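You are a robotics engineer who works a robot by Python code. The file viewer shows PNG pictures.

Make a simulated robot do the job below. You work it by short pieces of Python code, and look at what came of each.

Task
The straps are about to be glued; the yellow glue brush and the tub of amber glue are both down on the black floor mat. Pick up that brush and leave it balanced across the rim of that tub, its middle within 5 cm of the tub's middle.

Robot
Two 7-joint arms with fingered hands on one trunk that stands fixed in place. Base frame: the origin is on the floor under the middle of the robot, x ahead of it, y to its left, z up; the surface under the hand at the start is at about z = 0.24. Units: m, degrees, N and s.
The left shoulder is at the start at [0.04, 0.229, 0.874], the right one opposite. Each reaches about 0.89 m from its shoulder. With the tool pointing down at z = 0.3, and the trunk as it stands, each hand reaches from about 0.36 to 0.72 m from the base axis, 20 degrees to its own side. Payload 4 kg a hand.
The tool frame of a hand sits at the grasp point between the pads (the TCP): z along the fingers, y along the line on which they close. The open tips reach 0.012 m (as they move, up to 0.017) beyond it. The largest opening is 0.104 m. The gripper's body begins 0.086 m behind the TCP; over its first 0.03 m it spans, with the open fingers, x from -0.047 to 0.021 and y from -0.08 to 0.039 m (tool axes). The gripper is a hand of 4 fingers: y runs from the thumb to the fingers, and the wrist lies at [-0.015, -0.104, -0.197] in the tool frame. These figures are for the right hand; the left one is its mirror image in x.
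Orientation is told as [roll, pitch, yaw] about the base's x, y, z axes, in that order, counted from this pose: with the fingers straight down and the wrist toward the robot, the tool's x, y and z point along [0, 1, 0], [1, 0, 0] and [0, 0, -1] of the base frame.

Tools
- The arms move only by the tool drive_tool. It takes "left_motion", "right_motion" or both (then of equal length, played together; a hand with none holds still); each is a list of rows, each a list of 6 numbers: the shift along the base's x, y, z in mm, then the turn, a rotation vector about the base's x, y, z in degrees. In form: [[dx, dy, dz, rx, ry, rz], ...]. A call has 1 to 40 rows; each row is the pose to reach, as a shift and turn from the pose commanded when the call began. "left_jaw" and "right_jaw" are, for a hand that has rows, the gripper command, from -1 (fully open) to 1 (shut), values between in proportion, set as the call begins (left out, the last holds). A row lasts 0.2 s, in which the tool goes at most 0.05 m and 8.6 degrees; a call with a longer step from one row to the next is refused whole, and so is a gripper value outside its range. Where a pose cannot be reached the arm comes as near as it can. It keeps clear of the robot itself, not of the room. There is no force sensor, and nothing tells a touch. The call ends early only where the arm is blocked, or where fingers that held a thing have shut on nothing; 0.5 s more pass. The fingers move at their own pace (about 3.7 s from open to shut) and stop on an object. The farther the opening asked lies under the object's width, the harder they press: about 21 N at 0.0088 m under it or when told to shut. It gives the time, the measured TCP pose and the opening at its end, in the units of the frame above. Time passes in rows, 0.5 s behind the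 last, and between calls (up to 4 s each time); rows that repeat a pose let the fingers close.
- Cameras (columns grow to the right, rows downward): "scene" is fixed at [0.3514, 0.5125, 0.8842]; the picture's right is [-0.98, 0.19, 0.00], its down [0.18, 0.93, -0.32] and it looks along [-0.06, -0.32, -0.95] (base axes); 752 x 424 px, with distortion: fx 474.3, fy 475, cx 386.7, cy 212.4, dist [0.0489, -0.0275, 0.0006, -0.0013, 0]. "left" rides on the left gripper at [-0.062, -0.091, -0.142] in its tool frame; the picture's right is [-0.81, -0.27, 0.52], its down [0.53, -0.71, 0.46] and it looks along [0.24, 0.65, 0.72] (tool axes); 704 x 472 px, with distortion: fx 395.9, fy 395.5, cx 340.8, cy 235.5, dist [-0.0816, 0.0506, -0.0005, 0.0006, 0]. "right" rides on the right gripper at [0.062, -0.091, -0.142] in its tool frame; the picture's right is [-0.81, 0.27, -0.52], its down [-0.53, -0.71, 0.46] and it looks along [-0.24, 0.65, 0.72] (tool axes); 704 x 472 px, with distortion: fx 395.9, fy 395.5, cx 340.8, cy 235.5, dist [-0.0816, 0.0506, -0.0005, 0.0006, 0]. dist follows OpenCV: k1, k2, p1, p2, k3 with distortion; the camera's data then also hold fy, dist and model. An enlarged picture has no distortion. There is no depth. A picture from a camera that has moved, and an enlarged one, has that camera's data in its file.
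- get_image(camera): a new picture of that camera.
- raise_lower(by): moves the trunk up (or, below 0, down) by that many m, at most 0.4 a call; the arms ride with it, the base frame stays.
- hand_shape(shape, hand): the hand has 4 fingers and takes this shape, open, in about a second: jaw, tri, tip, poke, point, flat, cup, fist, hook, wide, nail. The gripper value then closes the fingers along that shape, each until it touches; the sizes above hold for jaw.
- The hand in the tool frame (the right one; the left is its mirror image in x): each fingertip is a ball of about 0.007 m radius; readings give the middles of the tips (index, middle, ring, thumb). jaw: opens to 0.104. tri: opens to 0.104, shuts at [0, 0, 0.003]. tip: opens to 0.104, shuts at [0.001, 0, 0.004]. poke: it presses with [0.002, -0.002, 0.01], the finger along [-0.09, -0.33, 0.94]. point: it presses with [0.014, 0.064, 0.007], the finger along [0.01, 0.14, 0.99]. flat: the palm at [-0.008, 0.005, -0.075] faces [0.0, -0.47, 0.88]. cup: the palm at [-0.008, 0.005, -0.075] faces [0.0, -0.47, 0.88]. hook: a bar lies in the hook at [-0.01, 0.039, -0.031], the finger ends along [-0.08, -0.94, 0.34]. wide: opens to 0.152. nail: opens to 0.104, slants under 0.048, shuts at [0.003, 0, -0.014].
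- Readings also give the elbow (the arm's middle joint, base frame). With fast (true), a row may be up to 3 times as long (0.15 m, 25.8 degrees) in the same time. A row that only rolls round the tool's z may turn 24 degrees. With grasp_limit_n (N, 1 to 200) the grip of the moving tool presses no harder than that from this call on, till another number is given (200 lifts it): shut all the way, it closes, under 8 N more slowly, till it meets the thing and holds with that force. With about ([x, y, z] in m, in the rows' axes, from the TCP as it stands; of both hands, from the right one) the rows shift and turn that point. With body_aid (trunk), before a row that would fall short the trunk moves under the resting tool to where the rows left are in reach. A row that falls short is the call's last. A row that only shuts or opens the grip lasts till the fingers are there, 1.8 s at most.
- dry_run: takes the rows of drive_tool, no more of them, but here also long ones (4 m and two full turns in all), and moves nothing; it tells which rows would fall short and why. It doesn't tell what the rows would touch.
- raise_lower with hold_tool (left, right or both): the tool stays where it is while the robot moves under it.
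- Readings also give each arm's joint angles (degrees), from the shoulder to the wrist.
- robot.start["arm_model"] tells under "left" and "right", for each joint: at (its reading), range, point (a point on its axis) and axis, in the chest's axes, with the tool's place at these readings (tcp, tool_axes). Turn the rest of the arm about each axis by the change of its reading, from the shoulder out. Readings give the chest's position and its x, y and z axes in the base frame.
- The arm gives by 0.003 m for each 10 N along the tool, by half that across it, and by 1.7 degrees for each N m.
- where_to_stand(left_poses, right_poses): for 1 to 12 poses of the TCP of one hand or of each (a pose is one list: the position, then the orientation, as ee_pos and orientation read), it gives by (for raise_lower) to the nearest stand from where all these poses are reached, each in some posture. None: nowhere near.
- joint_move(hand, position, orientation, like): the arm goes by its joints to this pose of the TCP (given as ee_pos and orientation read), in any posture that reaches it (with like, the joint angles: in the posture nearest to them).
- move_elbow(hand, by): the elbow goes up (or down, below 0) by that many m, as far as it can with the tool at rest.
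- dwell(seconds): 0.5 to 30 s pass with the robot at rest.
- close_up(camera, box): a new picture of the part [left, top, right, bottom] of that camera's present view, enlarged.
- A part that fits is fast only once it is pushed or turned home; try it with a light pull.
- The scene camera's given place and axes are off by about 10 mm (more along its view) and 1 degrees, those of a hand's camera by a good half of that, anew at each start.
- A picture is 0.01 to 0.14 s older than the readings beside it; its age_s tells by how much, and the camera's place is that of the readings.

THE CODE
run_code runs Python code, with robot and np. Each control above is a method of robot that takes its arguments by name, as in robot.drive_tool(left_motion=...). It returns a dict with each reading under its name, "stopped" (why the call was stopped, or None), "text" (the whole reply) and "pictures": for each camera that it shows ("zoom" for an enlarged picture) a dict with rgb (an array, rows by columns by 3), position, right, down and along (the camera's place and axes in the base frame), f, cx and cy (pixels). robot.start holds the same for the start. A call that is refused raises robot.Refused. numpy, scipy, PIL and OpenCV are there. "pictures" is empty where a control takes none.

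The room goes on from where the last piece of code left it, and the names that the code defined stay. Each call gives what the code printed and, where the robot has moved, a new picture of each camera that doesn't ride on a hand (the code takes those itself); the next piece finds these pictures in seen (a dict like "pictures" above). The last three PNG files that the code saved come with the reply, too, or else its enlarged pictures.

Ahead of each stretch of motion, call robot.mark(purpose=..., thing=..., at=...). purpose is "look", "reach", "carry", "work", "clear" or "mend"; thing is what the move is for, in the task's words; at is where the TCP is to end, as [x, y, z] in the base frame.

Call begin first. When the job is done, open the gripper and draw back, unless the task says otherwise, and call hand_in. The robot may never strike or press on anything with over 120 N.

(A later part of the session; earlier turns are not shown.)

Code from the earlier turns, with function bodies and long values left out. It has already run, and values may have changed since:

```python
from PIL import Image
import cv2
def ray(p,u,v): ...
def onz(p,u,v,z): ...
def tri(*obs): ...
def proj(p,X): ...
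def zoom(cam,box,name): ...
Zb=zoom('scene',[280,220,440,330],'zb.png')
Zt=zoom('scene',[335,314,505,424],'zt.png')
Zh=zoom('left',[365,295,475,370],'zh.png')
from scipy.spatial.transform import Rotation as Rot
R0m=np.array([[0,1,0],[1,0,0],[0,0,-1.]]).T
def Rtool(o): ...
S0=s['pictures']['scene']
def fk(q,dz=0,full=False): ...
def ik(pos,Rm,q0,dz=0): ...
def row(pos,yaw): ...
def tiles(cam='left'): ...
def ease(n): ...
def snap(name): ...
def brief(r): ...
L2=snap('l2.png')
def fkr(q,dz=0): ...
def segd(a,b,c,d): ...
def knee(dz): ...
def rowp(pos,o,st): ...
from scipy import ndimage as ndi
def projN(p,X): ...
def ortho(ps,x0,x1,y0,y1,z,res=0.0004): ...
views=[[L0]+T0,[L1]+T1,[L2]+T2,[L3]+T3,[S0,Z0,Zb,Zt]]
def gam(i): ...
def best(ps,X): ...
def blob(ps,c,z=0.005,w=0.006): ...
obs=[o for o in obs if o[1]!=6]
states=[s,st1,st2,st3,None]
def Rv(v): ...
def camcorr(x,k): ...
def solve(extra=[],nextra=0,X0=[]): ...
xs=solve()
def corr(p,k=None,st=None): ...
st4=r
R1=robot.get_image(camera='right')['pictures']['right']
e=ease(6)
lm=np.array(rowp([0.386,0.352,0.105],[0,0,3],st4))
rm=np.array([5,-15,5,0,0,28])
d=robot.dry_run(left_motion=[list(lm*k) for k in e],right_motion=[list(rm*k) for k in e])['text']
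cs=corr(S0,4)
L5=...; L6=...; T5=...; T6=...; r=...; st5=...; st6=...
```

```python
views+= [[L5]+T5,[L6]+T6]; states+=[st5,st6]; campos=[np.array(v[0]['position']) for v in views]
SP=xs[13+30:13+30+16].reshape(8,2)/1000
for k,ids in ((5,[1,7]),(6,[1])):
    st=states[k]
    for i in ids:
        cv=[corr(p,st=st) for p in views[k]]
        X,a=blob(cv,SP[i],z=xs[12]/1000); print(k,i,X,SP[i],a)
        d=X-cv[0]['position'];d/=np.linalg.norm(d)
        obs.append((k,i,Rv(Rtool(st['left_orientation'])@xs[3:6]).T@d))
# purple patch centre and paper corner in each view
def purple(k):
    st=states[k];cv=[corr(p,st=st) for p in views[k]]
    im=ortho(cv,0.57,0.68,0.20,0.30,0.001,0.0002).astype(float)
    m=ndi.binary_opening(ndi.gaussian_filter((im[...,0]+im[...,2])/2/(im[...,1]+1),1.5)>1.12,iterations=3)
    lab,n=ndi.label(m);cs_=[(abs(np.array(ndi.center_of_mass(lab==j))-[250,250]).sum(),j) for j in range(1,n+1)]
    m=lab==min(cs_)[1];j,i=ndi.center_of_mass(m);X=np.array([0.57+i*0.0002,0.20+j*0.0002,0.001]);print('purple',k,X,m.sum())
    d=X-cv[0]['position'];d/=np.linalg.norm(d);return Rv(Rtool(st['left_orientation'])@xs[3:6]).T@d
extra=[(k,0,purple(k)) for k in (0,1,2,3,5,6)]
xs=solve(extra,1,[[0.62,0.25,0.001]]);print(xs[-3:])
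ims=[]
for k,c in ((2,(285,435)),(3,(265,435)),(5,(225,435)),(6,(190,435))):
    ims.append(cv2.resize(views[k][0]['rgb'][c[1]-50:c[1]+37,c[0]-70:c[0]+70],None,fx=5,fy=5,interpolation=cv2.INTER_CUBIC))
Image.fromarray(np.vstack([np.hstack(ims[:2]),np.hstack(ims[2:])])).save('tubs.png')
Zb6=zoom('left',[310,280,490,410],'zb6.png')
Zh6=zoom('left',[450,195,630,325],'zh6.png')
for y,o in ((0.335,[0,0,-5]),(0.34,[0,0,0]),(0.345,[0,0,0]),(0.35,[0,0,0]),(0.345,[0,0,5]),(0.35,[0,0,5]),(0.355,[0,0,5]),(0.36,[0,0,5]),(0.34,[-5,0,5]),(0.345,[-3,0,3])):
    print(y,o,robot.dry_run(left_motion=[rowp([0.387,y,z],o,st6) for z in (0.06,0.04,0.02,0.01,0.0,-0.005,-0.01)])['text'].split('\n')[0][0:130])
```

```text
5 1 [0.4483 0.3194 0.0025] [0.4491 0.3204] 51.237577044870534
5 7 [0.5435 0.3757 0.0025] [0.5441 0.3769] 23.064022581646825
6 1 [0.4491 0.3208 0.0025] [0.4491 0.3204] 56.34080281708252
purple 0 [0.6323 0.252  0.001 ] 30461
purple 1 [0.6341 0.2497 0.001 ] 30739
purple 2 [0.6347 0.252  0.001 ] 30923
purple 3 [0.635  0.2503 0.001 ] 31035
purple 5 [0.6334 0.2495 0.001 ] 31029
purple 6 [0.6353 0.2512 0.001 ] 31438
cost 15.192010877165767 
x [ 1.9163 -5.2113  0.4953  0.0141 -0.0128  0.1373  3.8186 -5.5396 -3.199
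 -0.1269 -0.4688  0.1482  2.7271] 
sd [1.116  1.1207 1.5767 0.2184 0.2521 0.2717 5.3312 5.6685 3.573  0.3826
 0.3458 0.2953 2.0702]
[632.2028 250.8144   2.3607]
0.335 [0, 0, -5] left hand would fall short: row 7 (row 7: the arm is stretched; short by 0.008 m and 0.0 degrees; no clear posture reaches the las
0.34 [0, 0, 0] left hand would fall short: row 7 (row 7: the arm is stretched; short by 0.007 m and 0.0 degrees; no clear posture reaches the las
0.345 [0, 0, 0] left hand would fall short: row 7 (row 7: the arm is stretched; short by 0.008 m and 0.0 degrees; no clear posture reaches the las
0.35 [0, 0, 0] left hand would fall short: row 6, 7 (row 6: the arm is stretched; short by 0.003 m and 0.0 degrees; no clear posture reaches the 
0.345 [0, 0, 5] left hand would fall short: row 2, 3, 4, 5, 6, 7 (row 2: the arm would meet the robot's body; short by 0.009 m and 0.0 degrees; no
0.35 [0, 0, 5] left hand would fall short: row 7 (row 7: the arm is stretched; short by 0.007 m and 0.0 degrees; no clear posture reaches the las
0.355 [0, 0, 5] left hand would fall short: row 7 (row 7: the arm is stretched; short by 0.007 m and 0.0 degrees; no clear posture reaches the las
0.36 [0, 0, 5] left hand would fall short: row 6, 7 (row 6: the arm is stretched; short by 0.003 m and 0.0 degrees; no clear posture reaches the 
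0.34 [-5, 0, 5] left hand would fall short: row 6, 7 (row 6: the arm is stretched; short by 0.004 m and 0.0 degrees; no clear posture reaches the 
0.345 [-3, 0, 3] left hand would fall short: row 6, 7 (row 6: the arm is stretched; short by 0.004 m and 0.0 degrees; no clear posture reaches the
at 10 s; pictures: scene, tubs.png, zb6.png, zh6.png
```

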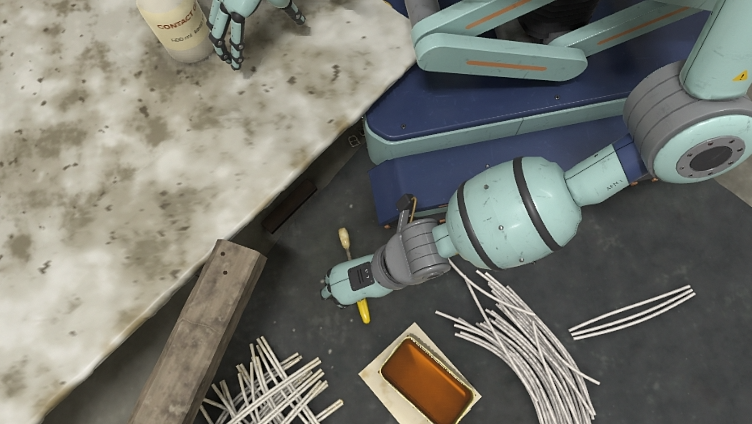

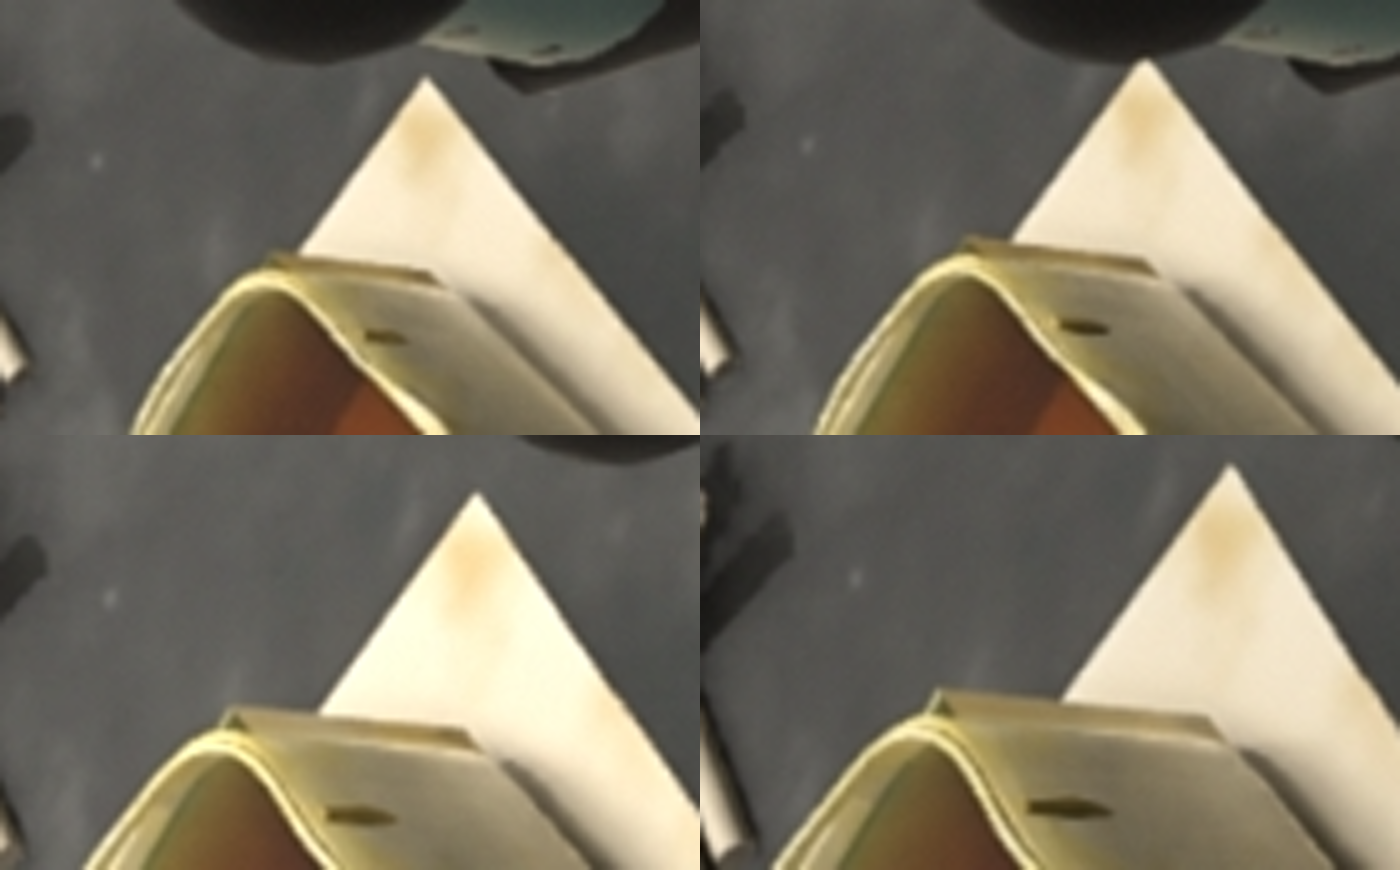

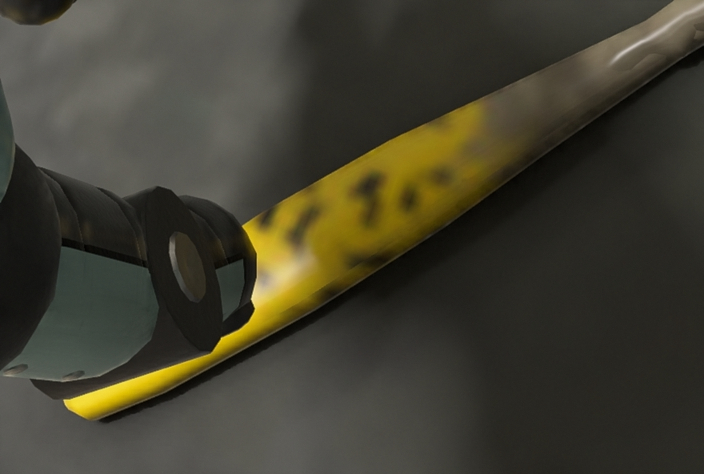

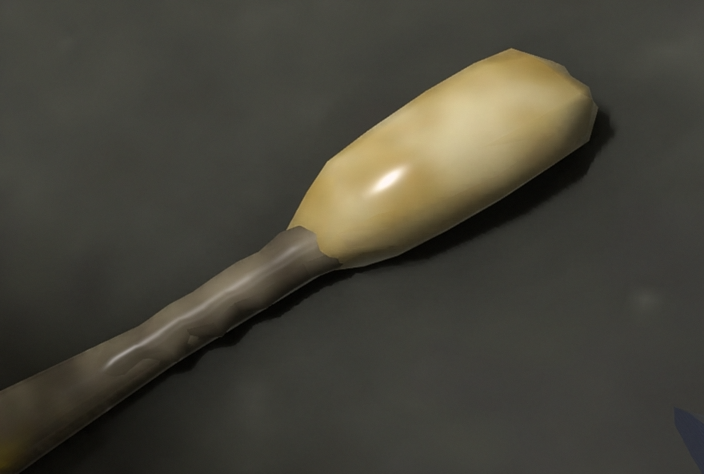

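```python
c6=corr(Zb6,6);cb=corr(Zb,4);ch=corr(Zh,0)
for a,b,c in (((370,187),(365,260),(376,188)),((302,226),(366,285),(313,230)),((409,197),(356,247),(416,201)),((441,175),(354,233),(446,176))):
    print('mark',tri((c6,*a),(ch,*c)),tri((c6,*a),(cb,*b)))
ct=corr(Zt,4)
print('rim corner',tri((corr(L6,6),120+238/5,385+(689-435)/5),(corr(L5,5),155+232/5,385+(706-435)/5),(ct,211,224)))
print('rim corner',tri((corr(L2,2),215+272/5,385+252/5),(ct,211,224)))
print('paper corner',tri((corr(L6,6),120+530/5,385+(462-435)/5),(corr(L5,5),155+477/5,385+(490-435)/5),(ct,138,231)))
os_=[ortho([corr(p,k) for p in views[k]],0.36,0.42,0.30,0.42,0.011,0.00015) for k in (0,3,5,6,4)]
Image.fromarray(gam(np.hstack(os_))).save('ortho.png')
rows_=[]
for z in (0.06,0.065,0.07):
    sc=ortho([corr(p,4) for p in views[4]],0.26,0.42,0.42,0.58,z,0.0004)
    rows_.append(np.hstack([(sc//2+ortho([corr(p,k) for p in views[k]],0.26,0.42,0.42,0.58,z,0.0004)//2) for k in (1,3,5)]))
Image.fromarray(gam(np.vstack(rows_))).save('rim.png')
for yaw in (-35,-25,-15,95,110,125):
    print(yaw,robot.dry_run(left_motion=[rowp([0.386,0.36,0.11],[0,0,3],st6),rowp([0.35,0.46,0.11],[0,0,yaw*0.4],st6)]+[rowp([0.30+0.02*np.cos(np.radians(90+yaw)),0.527+0.02*np.sin(np.radians(90+yaw)),z],[0,0,yaw],st6) for z in (0.11,0.09,0.075,0.06)])['text'].split('\n')[0][:140])
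```

```text
mark (array([0.3857, 0.3448, 0.0147]), [0.000256467348080159, 0.00025646734808018406]) (array([0.3868, 0.3461, 0.0108]), [0.00046131226524643226, 0.0004613122652463488])
mark (array([0.3841, 0.3571, 0.0162]), [0.00016652958210996562, 0.00016652958211014083]) (array([0.3873, 0.3587, 0.01  ]), [0.0009052901326978097, 0.0009052901326979824])
mark (array([0.3839, 0.3411, 0.0077]), [0.00017342422714679216, 0.00017342422714679284]) (array([0.3876, 0.3402, 0.005 ]), [0.0028771094427685316, 0.002877109442768496])
mark (array([0.3833, 0.334 , 0.0118]), [6.473990316799112e-05, 6.47399031679503e-05]) (array([0.3876, 0.3336, 0.0068]), [0.0026175525938909767, 0.0026175525938909013])
rim corner (array([0.376 , 0.4972, 0.0497]), [0.0004602431783263155, 0.00020630733574286193, 0.0003357648777132047])
rim corner (array([0.3762, 0.4972, 0.0484]), [0.00010462702439412028, 0.00010462702439414048])
paper corner (array([0.4106, 0.4931, 0.0025]), [0.00026339732312779434, 0.0003779580736589764, 0.00013806110027325626])
-35 left hand would fall short: row 4, 5, 6 (row 4: the arm is stretched; short by 0.009 m and 0.0 degrees; no clear posture reaches the last po
-25 left hand would fall short: row 5, 6 (row 5: the arm is stretched; short by 0.008 m and 0.0 degrees; no clear posture reaches the last pose 
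-15 left hand would fall short: row 6 (row 6: the arm is stretched; short by 0.009 m and 0.0 degrees; no clear posture reaches the last pose fro
95 every row is in reach
110 every row is in reach
125 every row is in reach
at 10 s; pictures: scene, ortho.png, rim.png
```

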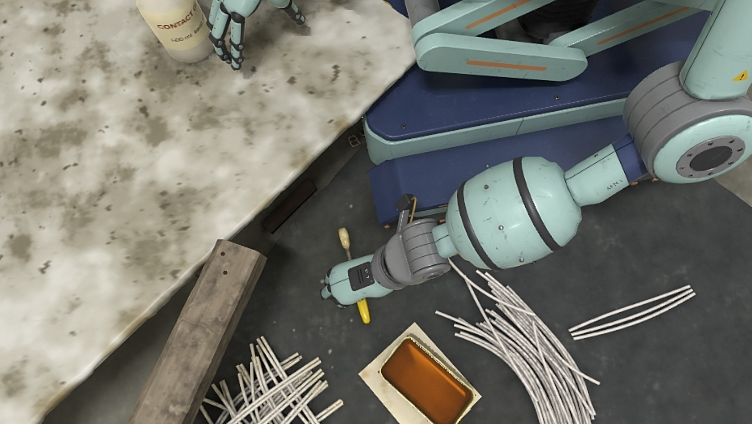

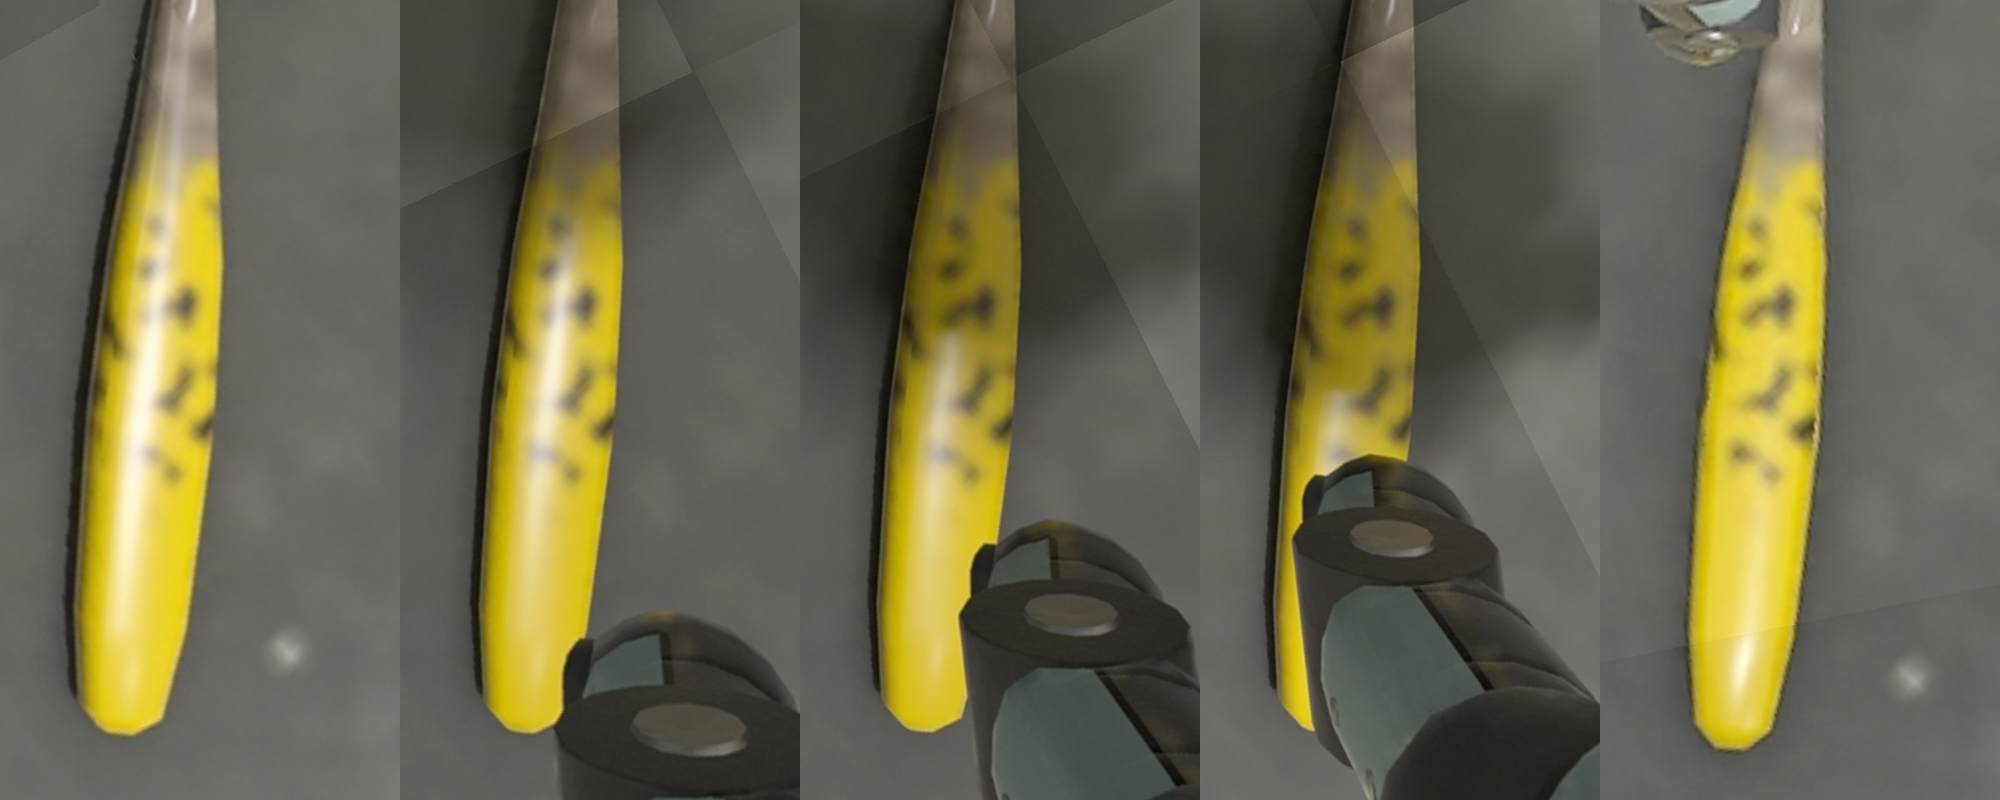

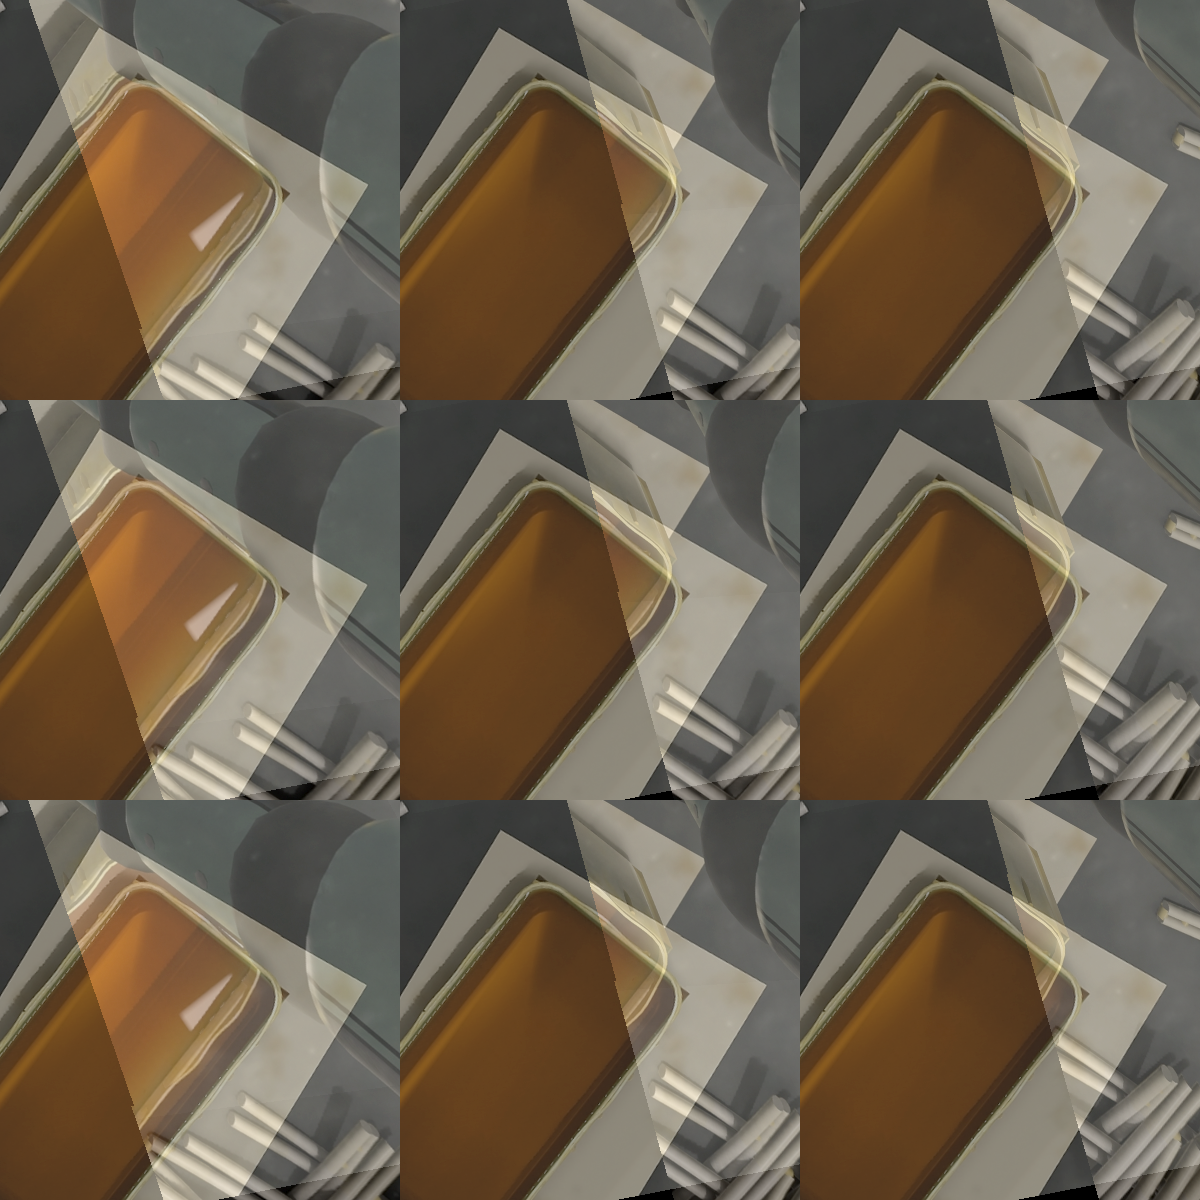

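```python
for k in (5,6): print(np.array(states[k]['left_ee_pos'])+xs[13+6*k:16+6*k]/1000, xs[16+6*k:19+6*k])
cmd=np.array(st6['left_ee_pos'])+xs[13+36:16+36]/1000
goal=np.array([0.3856,0.3485,0.0128])
dm=(goal-cmd)*1000
e=ease(8); exy=np.minimum(1,e*1.6)
rows=[[dm[0]*a,dm[1]*a,dm[2]*b,0,0,0] for a,b in zip(exy,e)]
d=robot.dry_run(left_motion=rows)['text'];print(dm,d)
if d.startswith('every row'):
    robot.mark(purpose='reach',thing='yellow glue brush',at=goal.tolist())
    r=robot.drive_tool(left_motion=rows,left_jaw=0.52); brief(r); st7=r; cmd=goal.copy()
    L7=snap('l7.png'); Zg7=zoom('left',[265,230,445,380],'zg7.png')
    X,a=blob([corr(L7,st=st7)],SP[1],z=xs[12]/1000);print(X,SP[1],a)
```

```text
[0.3867 0.3518 0.104 ] [ 0.032  -0.0281  0.0675]
[0.3866 0.3517 0.0772] [-0.0246  0.0206 -0.0308]
[ -0.9553  -3.1546 -64.366 ] every row is in reach
left fingertips at the last pose, as now bent (base frame): [[0.41, 0.34, 0.009], [0.409, 0.358, 0.009], [0.377, 0.372, 0.068], [0.36, 0.346, 0.01]]
{'time': 11.6, 'stopped': None, 'left_ee_pos': [0.3859, 0.3482, 0.015], 'left_orientation': [0.1, -0.1, 3.3], 'left_width': 0.0248, 'left_fingertips': [[-0.008, 0.0194, 0.0039], [0.0089, 0.0193, 0.0038], [0.025, -0.0068, -0.0541], [0.0002, -0.0213, 0.0027]], 'left_joint angles': [5.7, 19.6, -24.4, 37.2, 34.7, -1.4, -1.0], 'right_ee_pos': [0.4438, 0.008, 0.2901], 'trunk travel left (down, up)': [0.0, 0.506]}
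  >> left joints allow a turn about the tool's z of: [0.0, 0.0]
[0.4505 0.3204 0.0027] [0.4491 0.3204] 55.05755905281029
at 12 s; pictures: scene, l7.png, zg7.png
```

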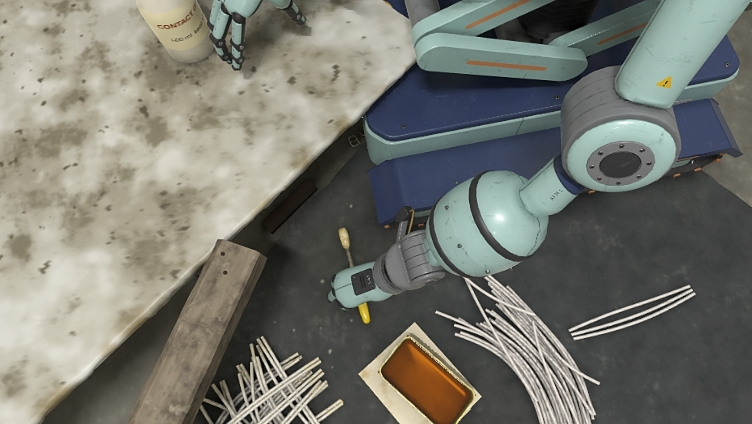

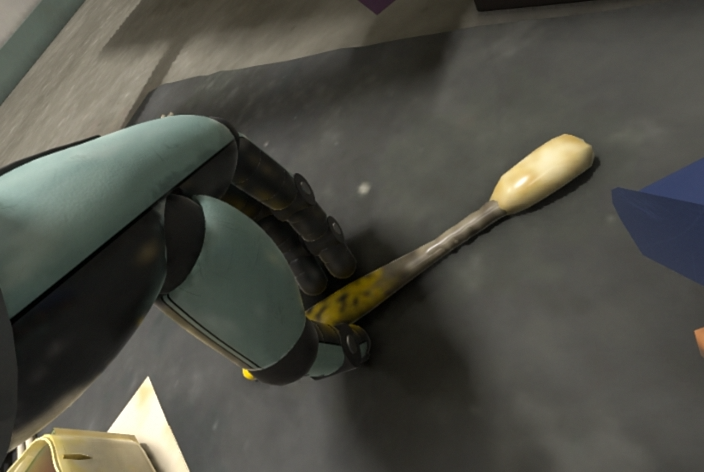

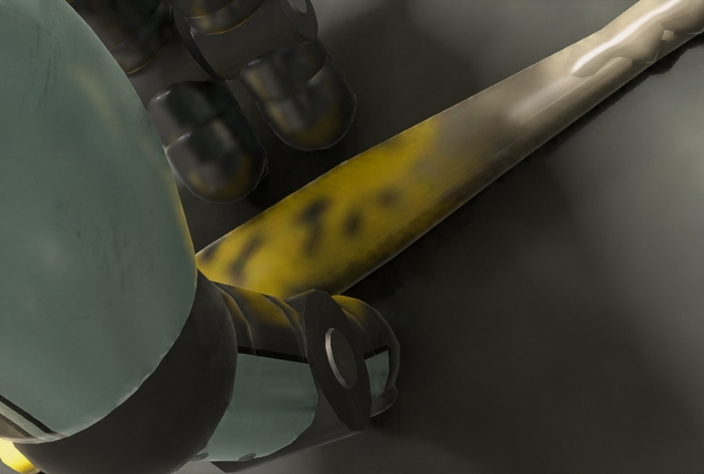

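```python
for st in (st5,st6,st7):
    dz=-0.051 if st is st5 else -0.08
    P,A=fk(st['left_joint angles'],dz);print(P-st['left_ee_pos'],Rot.from_matrix(A@R0m.T).as_euler('xyz',degrees=True),st['chest position'])
T7=tiles()
cv=[corr(p,st=st7) for p in [L7]+T7]
for i in (1,4,7): print(blob(cv,SP[i],z=xs[12]/1000,w=0.005),SP[i])
print('paper',onz(cv[0],148.3,376,0.0025))
g=corr(Zg7,st=st7);print('marks',onz(g,316,208,0.0108),onz(g,246,258,0.0108),onz(c6,370,187,0.0108),onz(c6,302,226,0.0108))
Zx=zoom('left',[285,235,405,325],'zx.png')
im=Zx['rgb'].astype(float);Image.fromarray(np.clip(im*3.2,0,255).astype('u1')).save('zx.png')
Zy=zoom('scene',[300,255,425,335],'zy.png')
```

```text
[-0.0021  0.0004  0.0007] [-0.2225 -0.5832  3.3793] [0.0104, -0.0058, 0.8251]
[-0.0017 -0.001  -0.0009] [-0.2621 -0.5698  3.3174] [0.0108, -0.0057, 0.7973]
[-0.0005 -0.0008 -0.0021] [-0.388  -0.7622  3.3589] [0.0104, -0.0061, 0.7974]
(array([0.4501, 0.3202, 0.0027]), np.float64(49.489193079614225)) [0.4491 0.3204]
(array([0.507 , 0.3927, 0.0027]), np.float64(8.174922969132577)) [0.512  0.3977]
(array([0.5453, 0.3771, 0.0027]), np.float64(21.96653012345641)) [0.5441 0.3769]
paper [0.4114 0.4936 0.0025]
marks [0.3892 0.3458 0.0108] [0.3874 0.359  0.0108] [0.3871 0.3458 0.0108] [0.3862 0.359  0.0108]
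at 12 s; pictures: zx.png, zy.png
```

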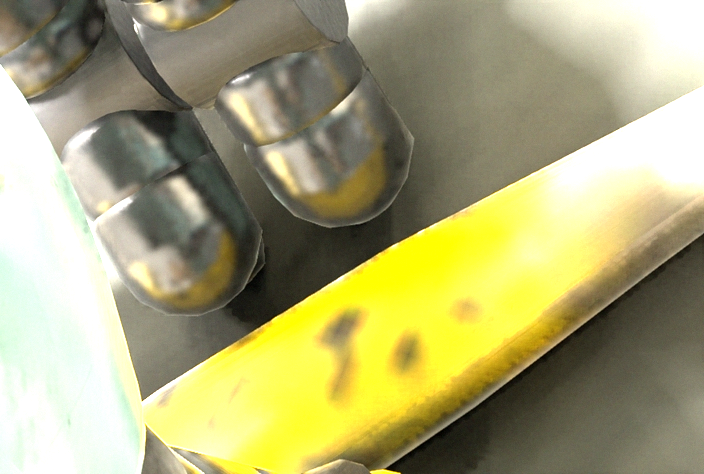

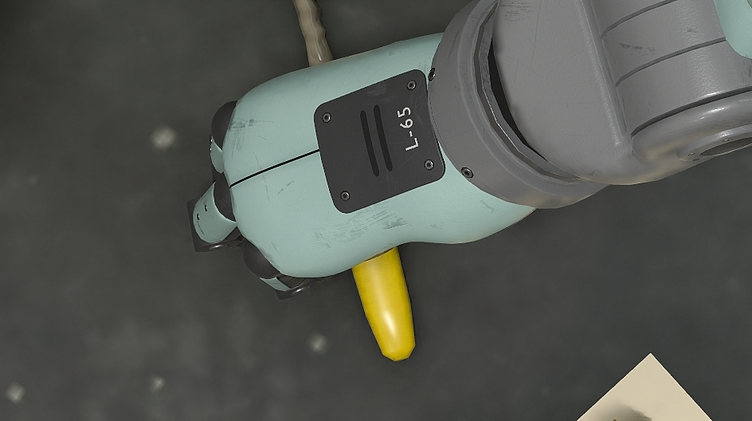

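```python
robot.mark(purpose='reach',thing='yellow glue brush',at=[0.3856,0.3485,0.013])
r=robot.drive_tool(left_motion=[[0,0,-0.4,0,-1.2,0]]*5,left_jaw=1,grasp_limit_n=6); brief(r); st8=r; cmd[2]-=0.0004
L8=snap('l8.png'); Zg8=zoom('left',[265,230,445,380],'zg8.png')
Image.fromarray(gam(Zg8['rgb'])).save('zg8.png')
```

```text
{'time': 13.0, 'stopped': None, 'left_ee_pos': [0.3869, 0.3501, 0.0162], 'left_orientation': [-0.3, -0.7, 3.3], 'left_width': 0.008, 'left_fingertips': [[-0.009, 0.0079, 0.0039], [0.0083, 0.0082, 0.0029], [0.0247, -0.0067, -0.0583], [-0.0019, -0.0202, 0.0039]], 'left_joint angles': [6.0, 20.5, -27.1, 37.0, 36.3, 0.0, 0.4], 'right_ee_pos': [0.4437, 0.0079, 0.2901], 'trunk travel left (down, up)': [0.0, 0.506]}
  >> left joints allow a turn about the tool's z of: [0.0, 0.0]
at 13 s; pictures: scene, l8.png, zg8.png
```

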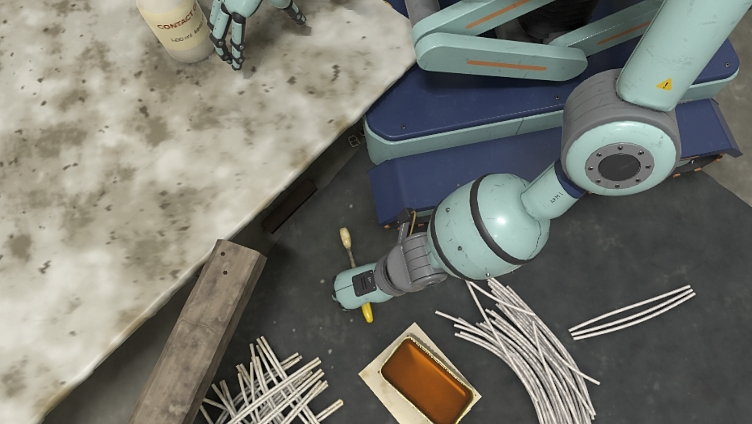

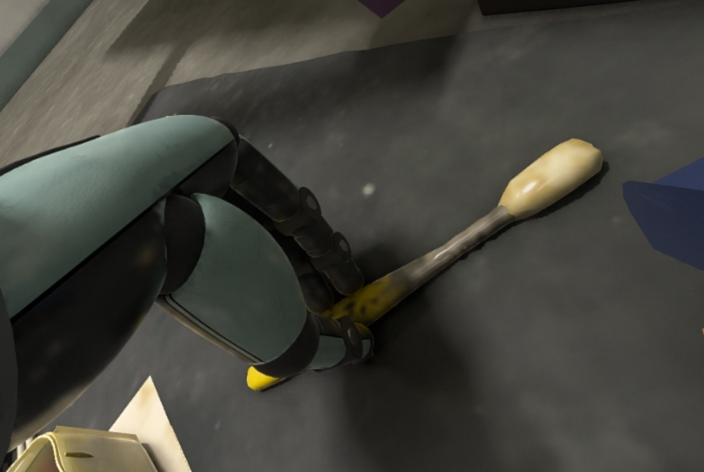

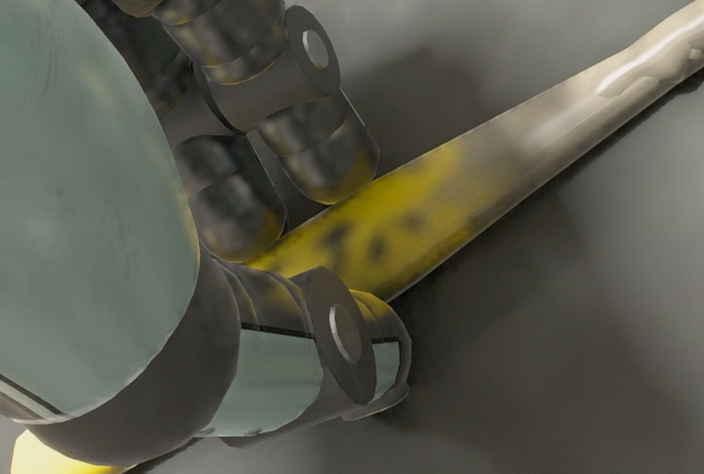

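```python
robot.mark(purpose='carry',thing='yellow glue brush',at=[0.28,0.515,0.068])
r=robot.drive_tool(left_motion=[[0,0,z,0,0,0] for z in (1.5,3.5,6,10,16,22,26)]); brief(r); st9=r; cmd[2]+=0.026
L9=snap('l9.png'); Zg9=zoom('left',[265,230,445,380],'zg9.png')
Image.fromarray(gam(Zg9['rgb'])).save('zg9.png')
Zy9=zoom('scene',[275,220,435,335],'zy9.png')
```

```text
{'time': 15.5, 'stopped': None, 'left_ee_pos': [0.3864, 0.3476, 0.0386], 'left_orientation': [0.0, -1.1, 3.3], 'left_width': 0.0065, 'left_fingertips': [[-0.0093, 0.0085, 0.003], [0.009, 0.0091, 0.0043], [0.0263, -0.0031, -0.0662], [-0.0008, -0.0197, 0.0039]], 'left_joint angles': [-1.6, 18.3, -11.9, 50.6, 28.0, -8.7, -4.0], 'right_ee_pos': [0.4439, 0.008, 0.2898], 'trunk travel left (down, up)': [0.0, 0.506]}
  >> left joints allow a turn about the tool's z of: [0.0, 0.0]
at 16 s; pictures: scene, l9.png, zg9.png, zy9.png
```

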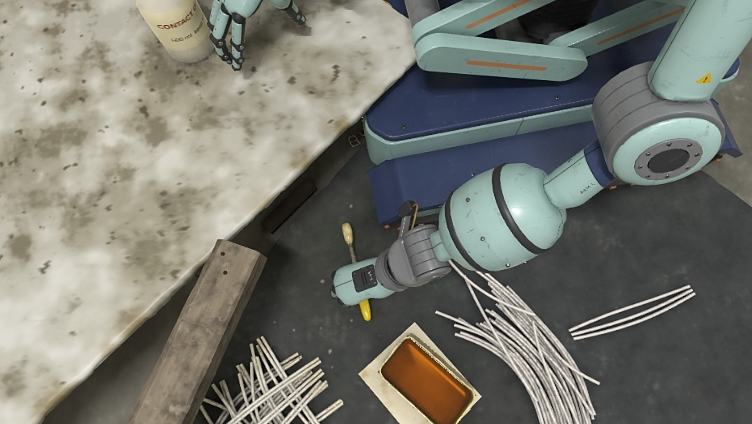

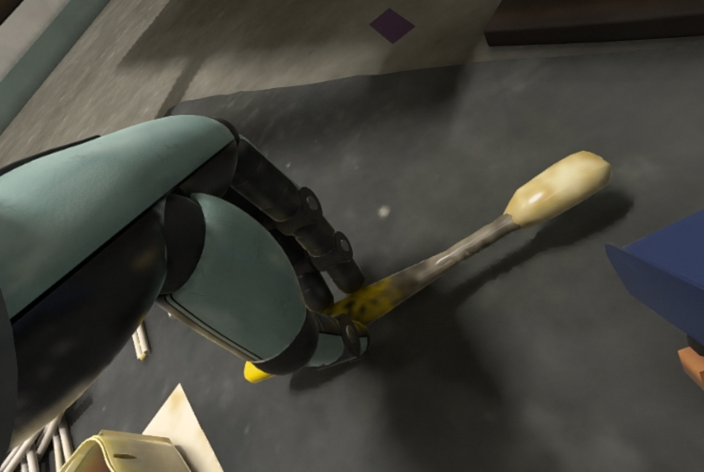

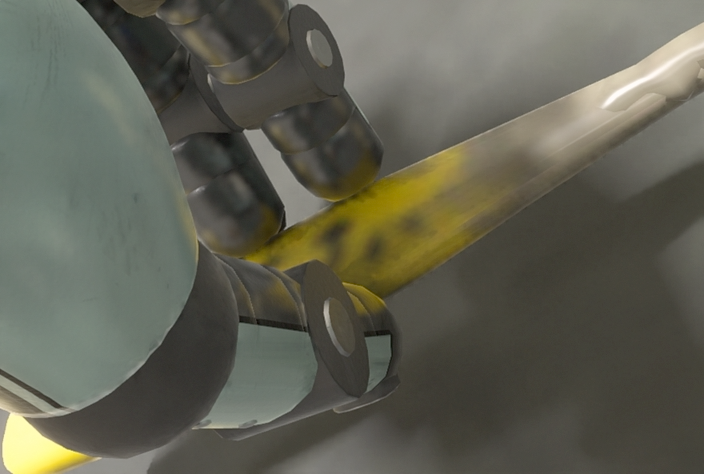

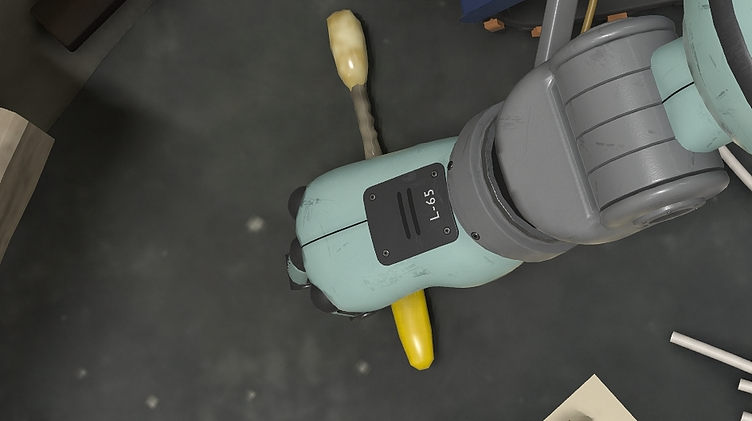

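```python
Zh9=zoom('left',[470,135,630,245],'zh9.png')
cs9=corr(Zy9,4);cl9=corr(L9,st=st9)
A9=Rtool(st9['left_orientation']);P9=np.array(st9['left_ee_pos'])
for n,a,b in (('head end',(339,10),(601,158)),('neck',(358,87),(511,222)),('handle end',(422,369),(246,377))):
    X,e_=tri((cs9,*a),(cl9,*b));print(n,X,e_,A9.T@(X-P9))
rows_=[]
for z in (0.051,0.054,0.057):
    sc=ortho([corr(p,4) for p in views[4]],0.31,0.39,0.45,0.53,z,0.0002)
    rows_.append(np.hstack([sc]+[ortho(v,0.31,0.39,0.45,0.53,z,0.0002) for v in ([corr(p,1) for p in views[1]],[corr(p,3) for p in views[3]],[corr(p,6) for p in views[6]])]))
im=gam(np.vstack(rows_)).copy()
im[::50,:]=(0,0,255);im[:,::50]=(0,0,255)
Image.fromarray(im).save('rim.png')
im=gam(ortho([corr(p,4) for p in views[4]],0.19,0.41,0.42,0.64,0.055,0.00025)).copy()
Image.fromarray(im).save('tub.png')
```

```text
head end [0.3869 0.2253 0.0337] [0.0006935390735430385, 0.0006935390735430738] [-0.1222 -0.0066  0.0047]
neck [0.3847 0.2654 0.0274] [0.0007504483404007581, 0.0007504483404007008] [-0.082  -0.0066  0.0111]
handle end [0.3774 0.4104 0.0286] [0.0004441086873906315, 0.00044410868739062605] [ 0.0632 -0.0056  0.0099]
at 16 s; pictures: zh9.png, rim.png, tub.png
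```

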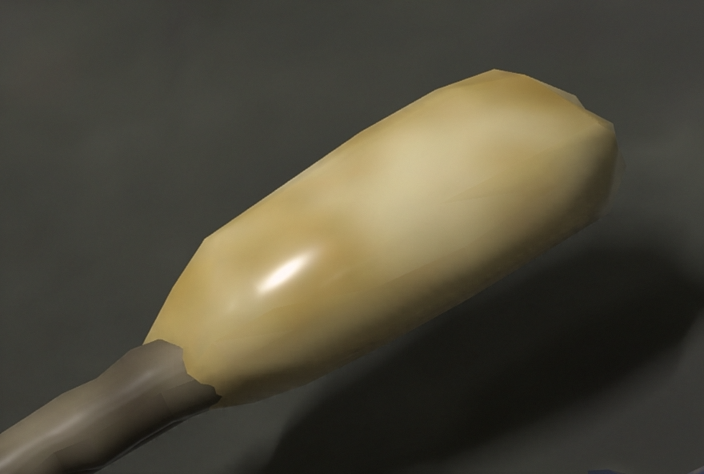

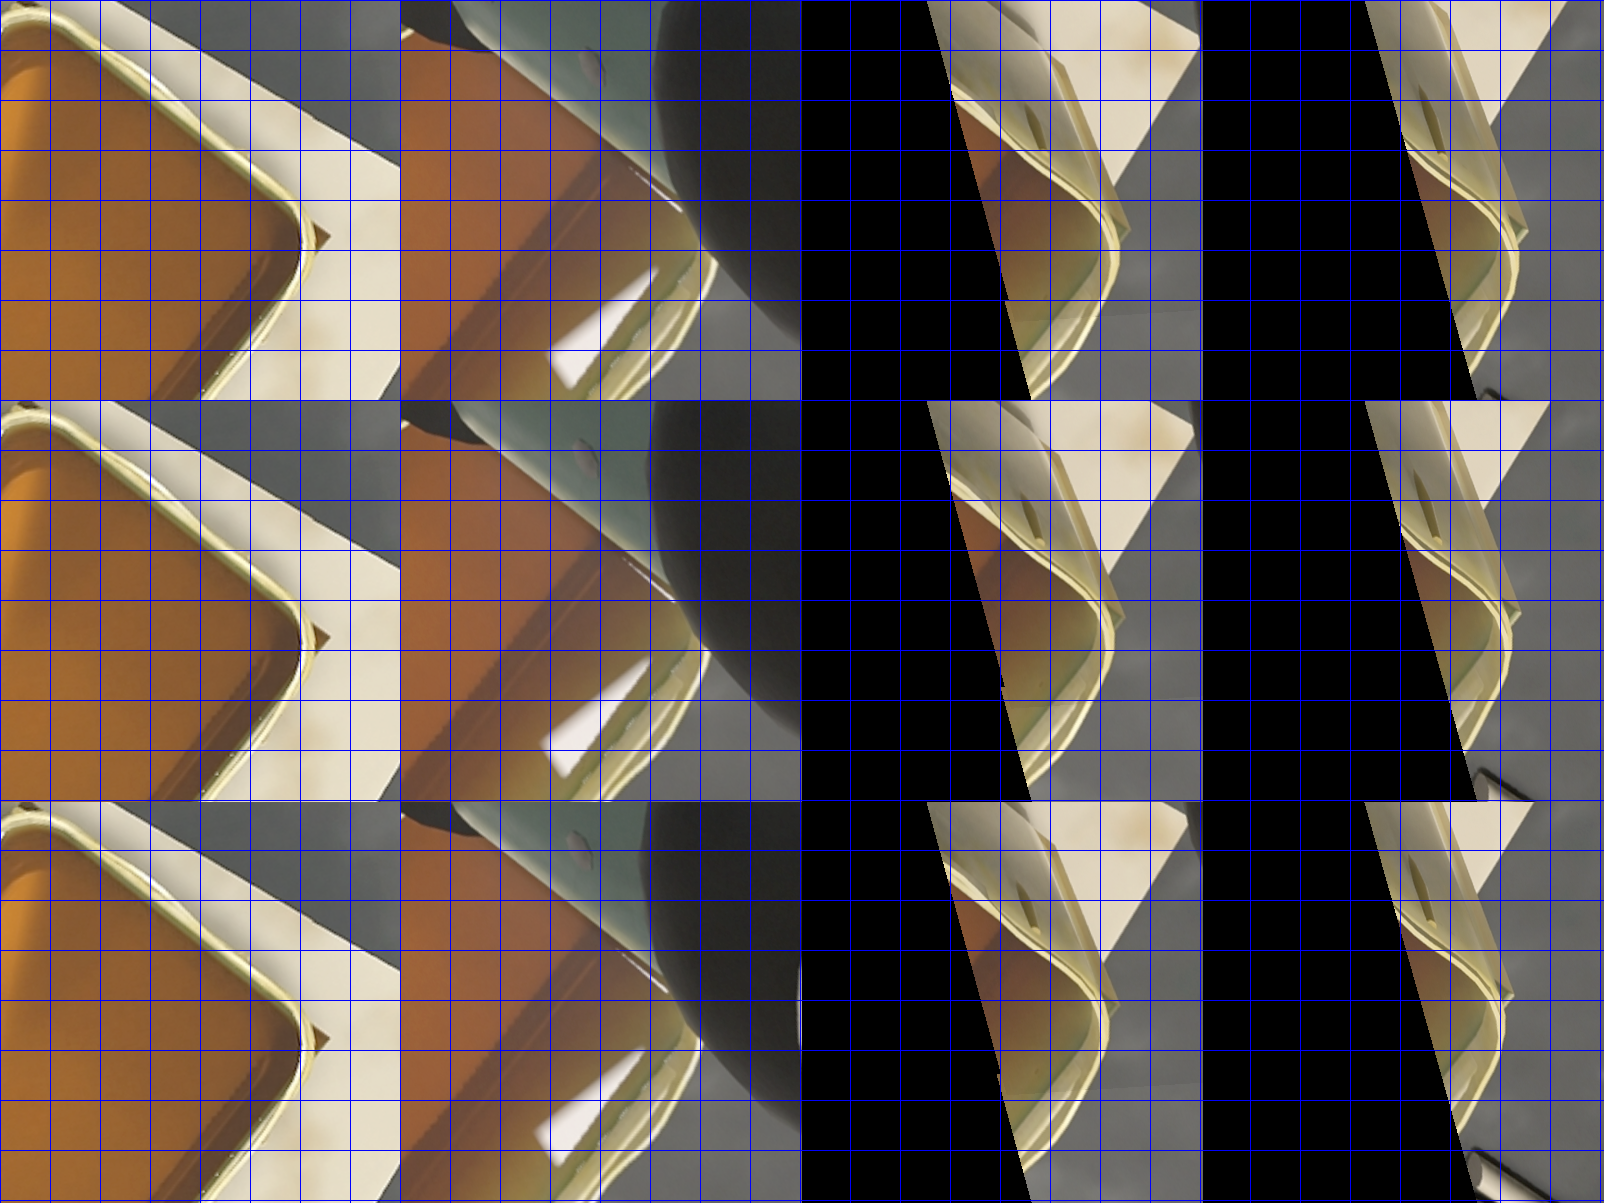

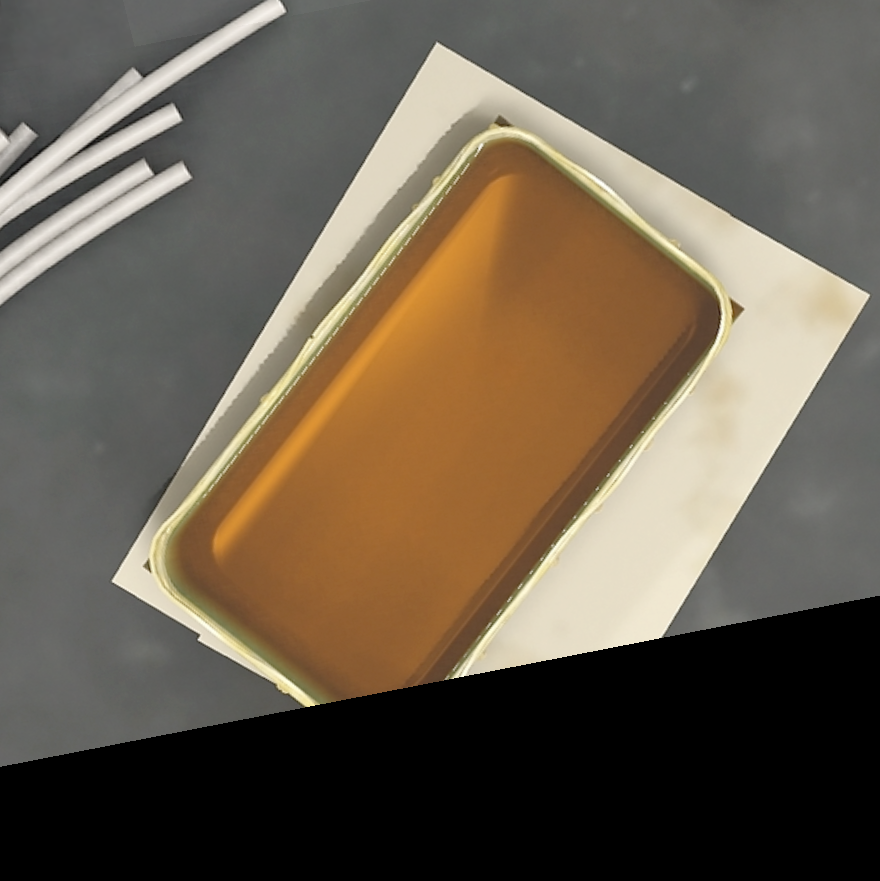

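```python
tub=np.array([0.3009,0.5294]);psi=120;dpsi=psi-3.3
Af=Rv([0,0,dpsi])@A9
off=Af@np.array([-0.023,-0.0062,0.010])
goal=np.r_[tub-off[:2],0.079];print(goal)
n=22;t=np.arange(1,n+1)/n
def ss(x): x=np.clip(x,0,1);return x*x*(3-2*x)
sxy=ss((t-0.04)/0.92); syaw=ss(t)
z=cmd[2]+(0.108-cmd[2])*ss(t/0.36)+(goal[2]-0.108)*ss((t-0.68)/0.32)
rows=[[(goal[0]-cmd[0])*a*1000,(goal[1]-cmd[1])*a*1000,(zz-cmd[2])*1000,0,0,dpsi*b] for a,b,zz in zip(sxy,syaw,z)]
for rw in rows:
    P=cmd+np.array(rw[:3])/1000;A=Rv(rw[3:])@A9
    print(np.round(rw,1),P+A@[-0.122,-0.006,0.012],P+A@[0.063,-0.006,0.012],P+A@[-0.062,-0.091,-0.142])
d=robot.dry_run(left_motion=rows)['text'];print(d)
if d.startswith('every row'):
    robot.mark(purpose='carry',thing='yellow glue brush',at=[goal[0],goal[1],0.065])
    r=robot.drive_tool(left_motion=rows); brief(r); st10=r; cmd=goal.copy()
    L10=snap('l10.png'); Zg10=zoom('left',[265,230,445,380],'zg10.png')
    Image.fromarray(gam(Zg10['rgb'])).save('zg10.png')
    Zy10=zoom('scene',[320,300,520,424],'zy10.png')
```

```text
[0.278  0.5231 0.079 ]
[-0.   0.   3.   0.   0.   0.7] [0.3883 0.2264 0.0293] [0.3754 0.411  0.0293] [0.2964 0.2801 0.1817]
[-1.   1.5 11.1  0.   0.   2.7] [0.3917 0.2281 0.0374] [0.3723 0.4121 0.0374] [0.298  0.2786 0.1897]
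[-3.3  5.3 22.4  0.   0.   5.9] [0.3962 0.2325 0.0487] [0.3665 0.4151 0.0487] [0.2997 0.2776 0.201 ]
[-6.9 11.2 35.3  0.   0.  10.2] [0.4015 0.2397 0.0616] [0.3584 0.4196 0.0616] [0.302  0.2775 0.214 ]
[-11.6  18.8  48.2   0.    0.   15.3] [0.4076 0.2498 0.0745] [0.3484 0.4251 0.0745] [0.3051 0.2786 0.2268]
[-17.2  27.9  59.3   0.    0.   21.3] [0.414  0.263  0.0856] [0.3369 0.4312 0.0856] [0.309  0.281  0.2379]
[-23.6  38.2  67.    0.    0.   27.9] [0.4203 0.2794 0.0933] [0.3244 0.4376 0.0933] [0.314  0.2851 0.2456]
[-30.6  49.6  69.6   0.    0.   35.1] [0.4262 0.2989 0.0959] [0.3114 0.4439 0.0959] [0.32   0.2913 0.2482]
[-38.1  61.8  69.6   0.    0.   42.6] [0.4311 0.3212 0.0959] [0.2983 0.4499 0.0959] [0.3269 0.2998 0.2482]
[-45.9  74.4  69.6   0.    0.   50.4] [0.4347 0.3461 0.0959] [0.2855 0.4555 0.0959] [0.3343 0.3107 0.2482]
[-53.8  87.3  69.6   0.    0.   58.4] [0.4364 0.3728 0.0959] [0.2736 0.4606 0.0959] [0.3419 0.3239 0.2482]
[-61.8 100.2  69.6   0.    0.   66.3] [0.4362 0.4007 0.0959] [0.2628 0.4653 0.0959] [0.3493 0.3392 0.2482]
[-69.6 112.8  69.6   0.    0.   74.1] [0.4338 0.4291 0.0959] [0.2533 0.4695 0.0959] [0.3561 0.3564 0.2482]
[-77.  125.   69.6   0.    0.   81.6] [0.4296 0.457  0.0959] [0.2453 0.4733 0.0959] [0.362  0.3747 0.2482]
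[-84.1 136.4  69.6   0.    0.   88.8] [0.4237 0.4835 0.0959] [0.2388 0.4768 0.0959] [0.3669 0.3935 0.2482]
[-90.4 146.7  67.9   0.    0.   95.4] [0.4166 0.508  0.0942] [0.2338 0.48   0.0942] [0.3706 0.412  0.2465]
[-96.1 155.8  63.7   0.    0.  101.4] [0.409  0.5296 0.09  ] [0.2301 0.4828 0.09  ] [0.3732 0.4294 0.2423]
[-100.7  163.4   58.     0.     0.   106.5] [0.4016 0.5479 0.0843] [0.2276 0.4851 0.0843] [0.375  0.4448 0.2367]
[-104.3  169.3   51.9    0.     0.   110.8] [0.395  0.5623 0.0782] [0.2261 0.4868 0.0782] [0.3761 0.4575 0.2305]
[-106.7  173.1   46.3    0.     0.   114. ] [0.39   0.5724 0.0726] [0.2256 0.4876 0.0726] [0.377  0.4667 0.2249]
[-107.6  174.6   42.2    0.     0.   116. ] [0.3872 0.5778 0.0685] [0.2259 0.4872 0.0685] [0.3779 0.4717 0.2208]
[-107.6  174.6   40.6    0.     0.   116.7] [0.3865 0.5791 0.0669] [0.2263 0.4866 0.0669] [0.3785 0.4729 0.2192]
every row is in reach
left fingertips at the last pose, as now bent (base frame): [[0.282, 0.535, 0.076], [0.266, 0.526, 0.076], [0.259, 0.505, 0.145], [0.289, 0.506, 0.075]]
{'time': 21.1, 'stopped': None, 'left_ee_pos': [0.2797, 0.5223, 0.0792], 'left_orientation': [0.0, -1.5, 120.2], 'left_width': 0.0064, 'left_fingertips': [[-0.0098, 0.0076, 0.0035], [0.0085, 0.0073, 0.0046], [0.0263, -0.0031, -0.0662], [-0.0028, -0.0194, 0.0042]], 'left_joint angles': [3.6, 12.6, 16.1, 50.6, -27.9, -68.6, 115.3], 'right_ee_pos': [0.4439, 0.008, 0.2897], 'trunk travel left (down, up)': [0.0, 0.506]}
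  >> left joints allow a turn about the tool's z of: [160.0, -30.0]
at 21 s; pictures: scene, l10.png, zg10.png, zy10.png
```

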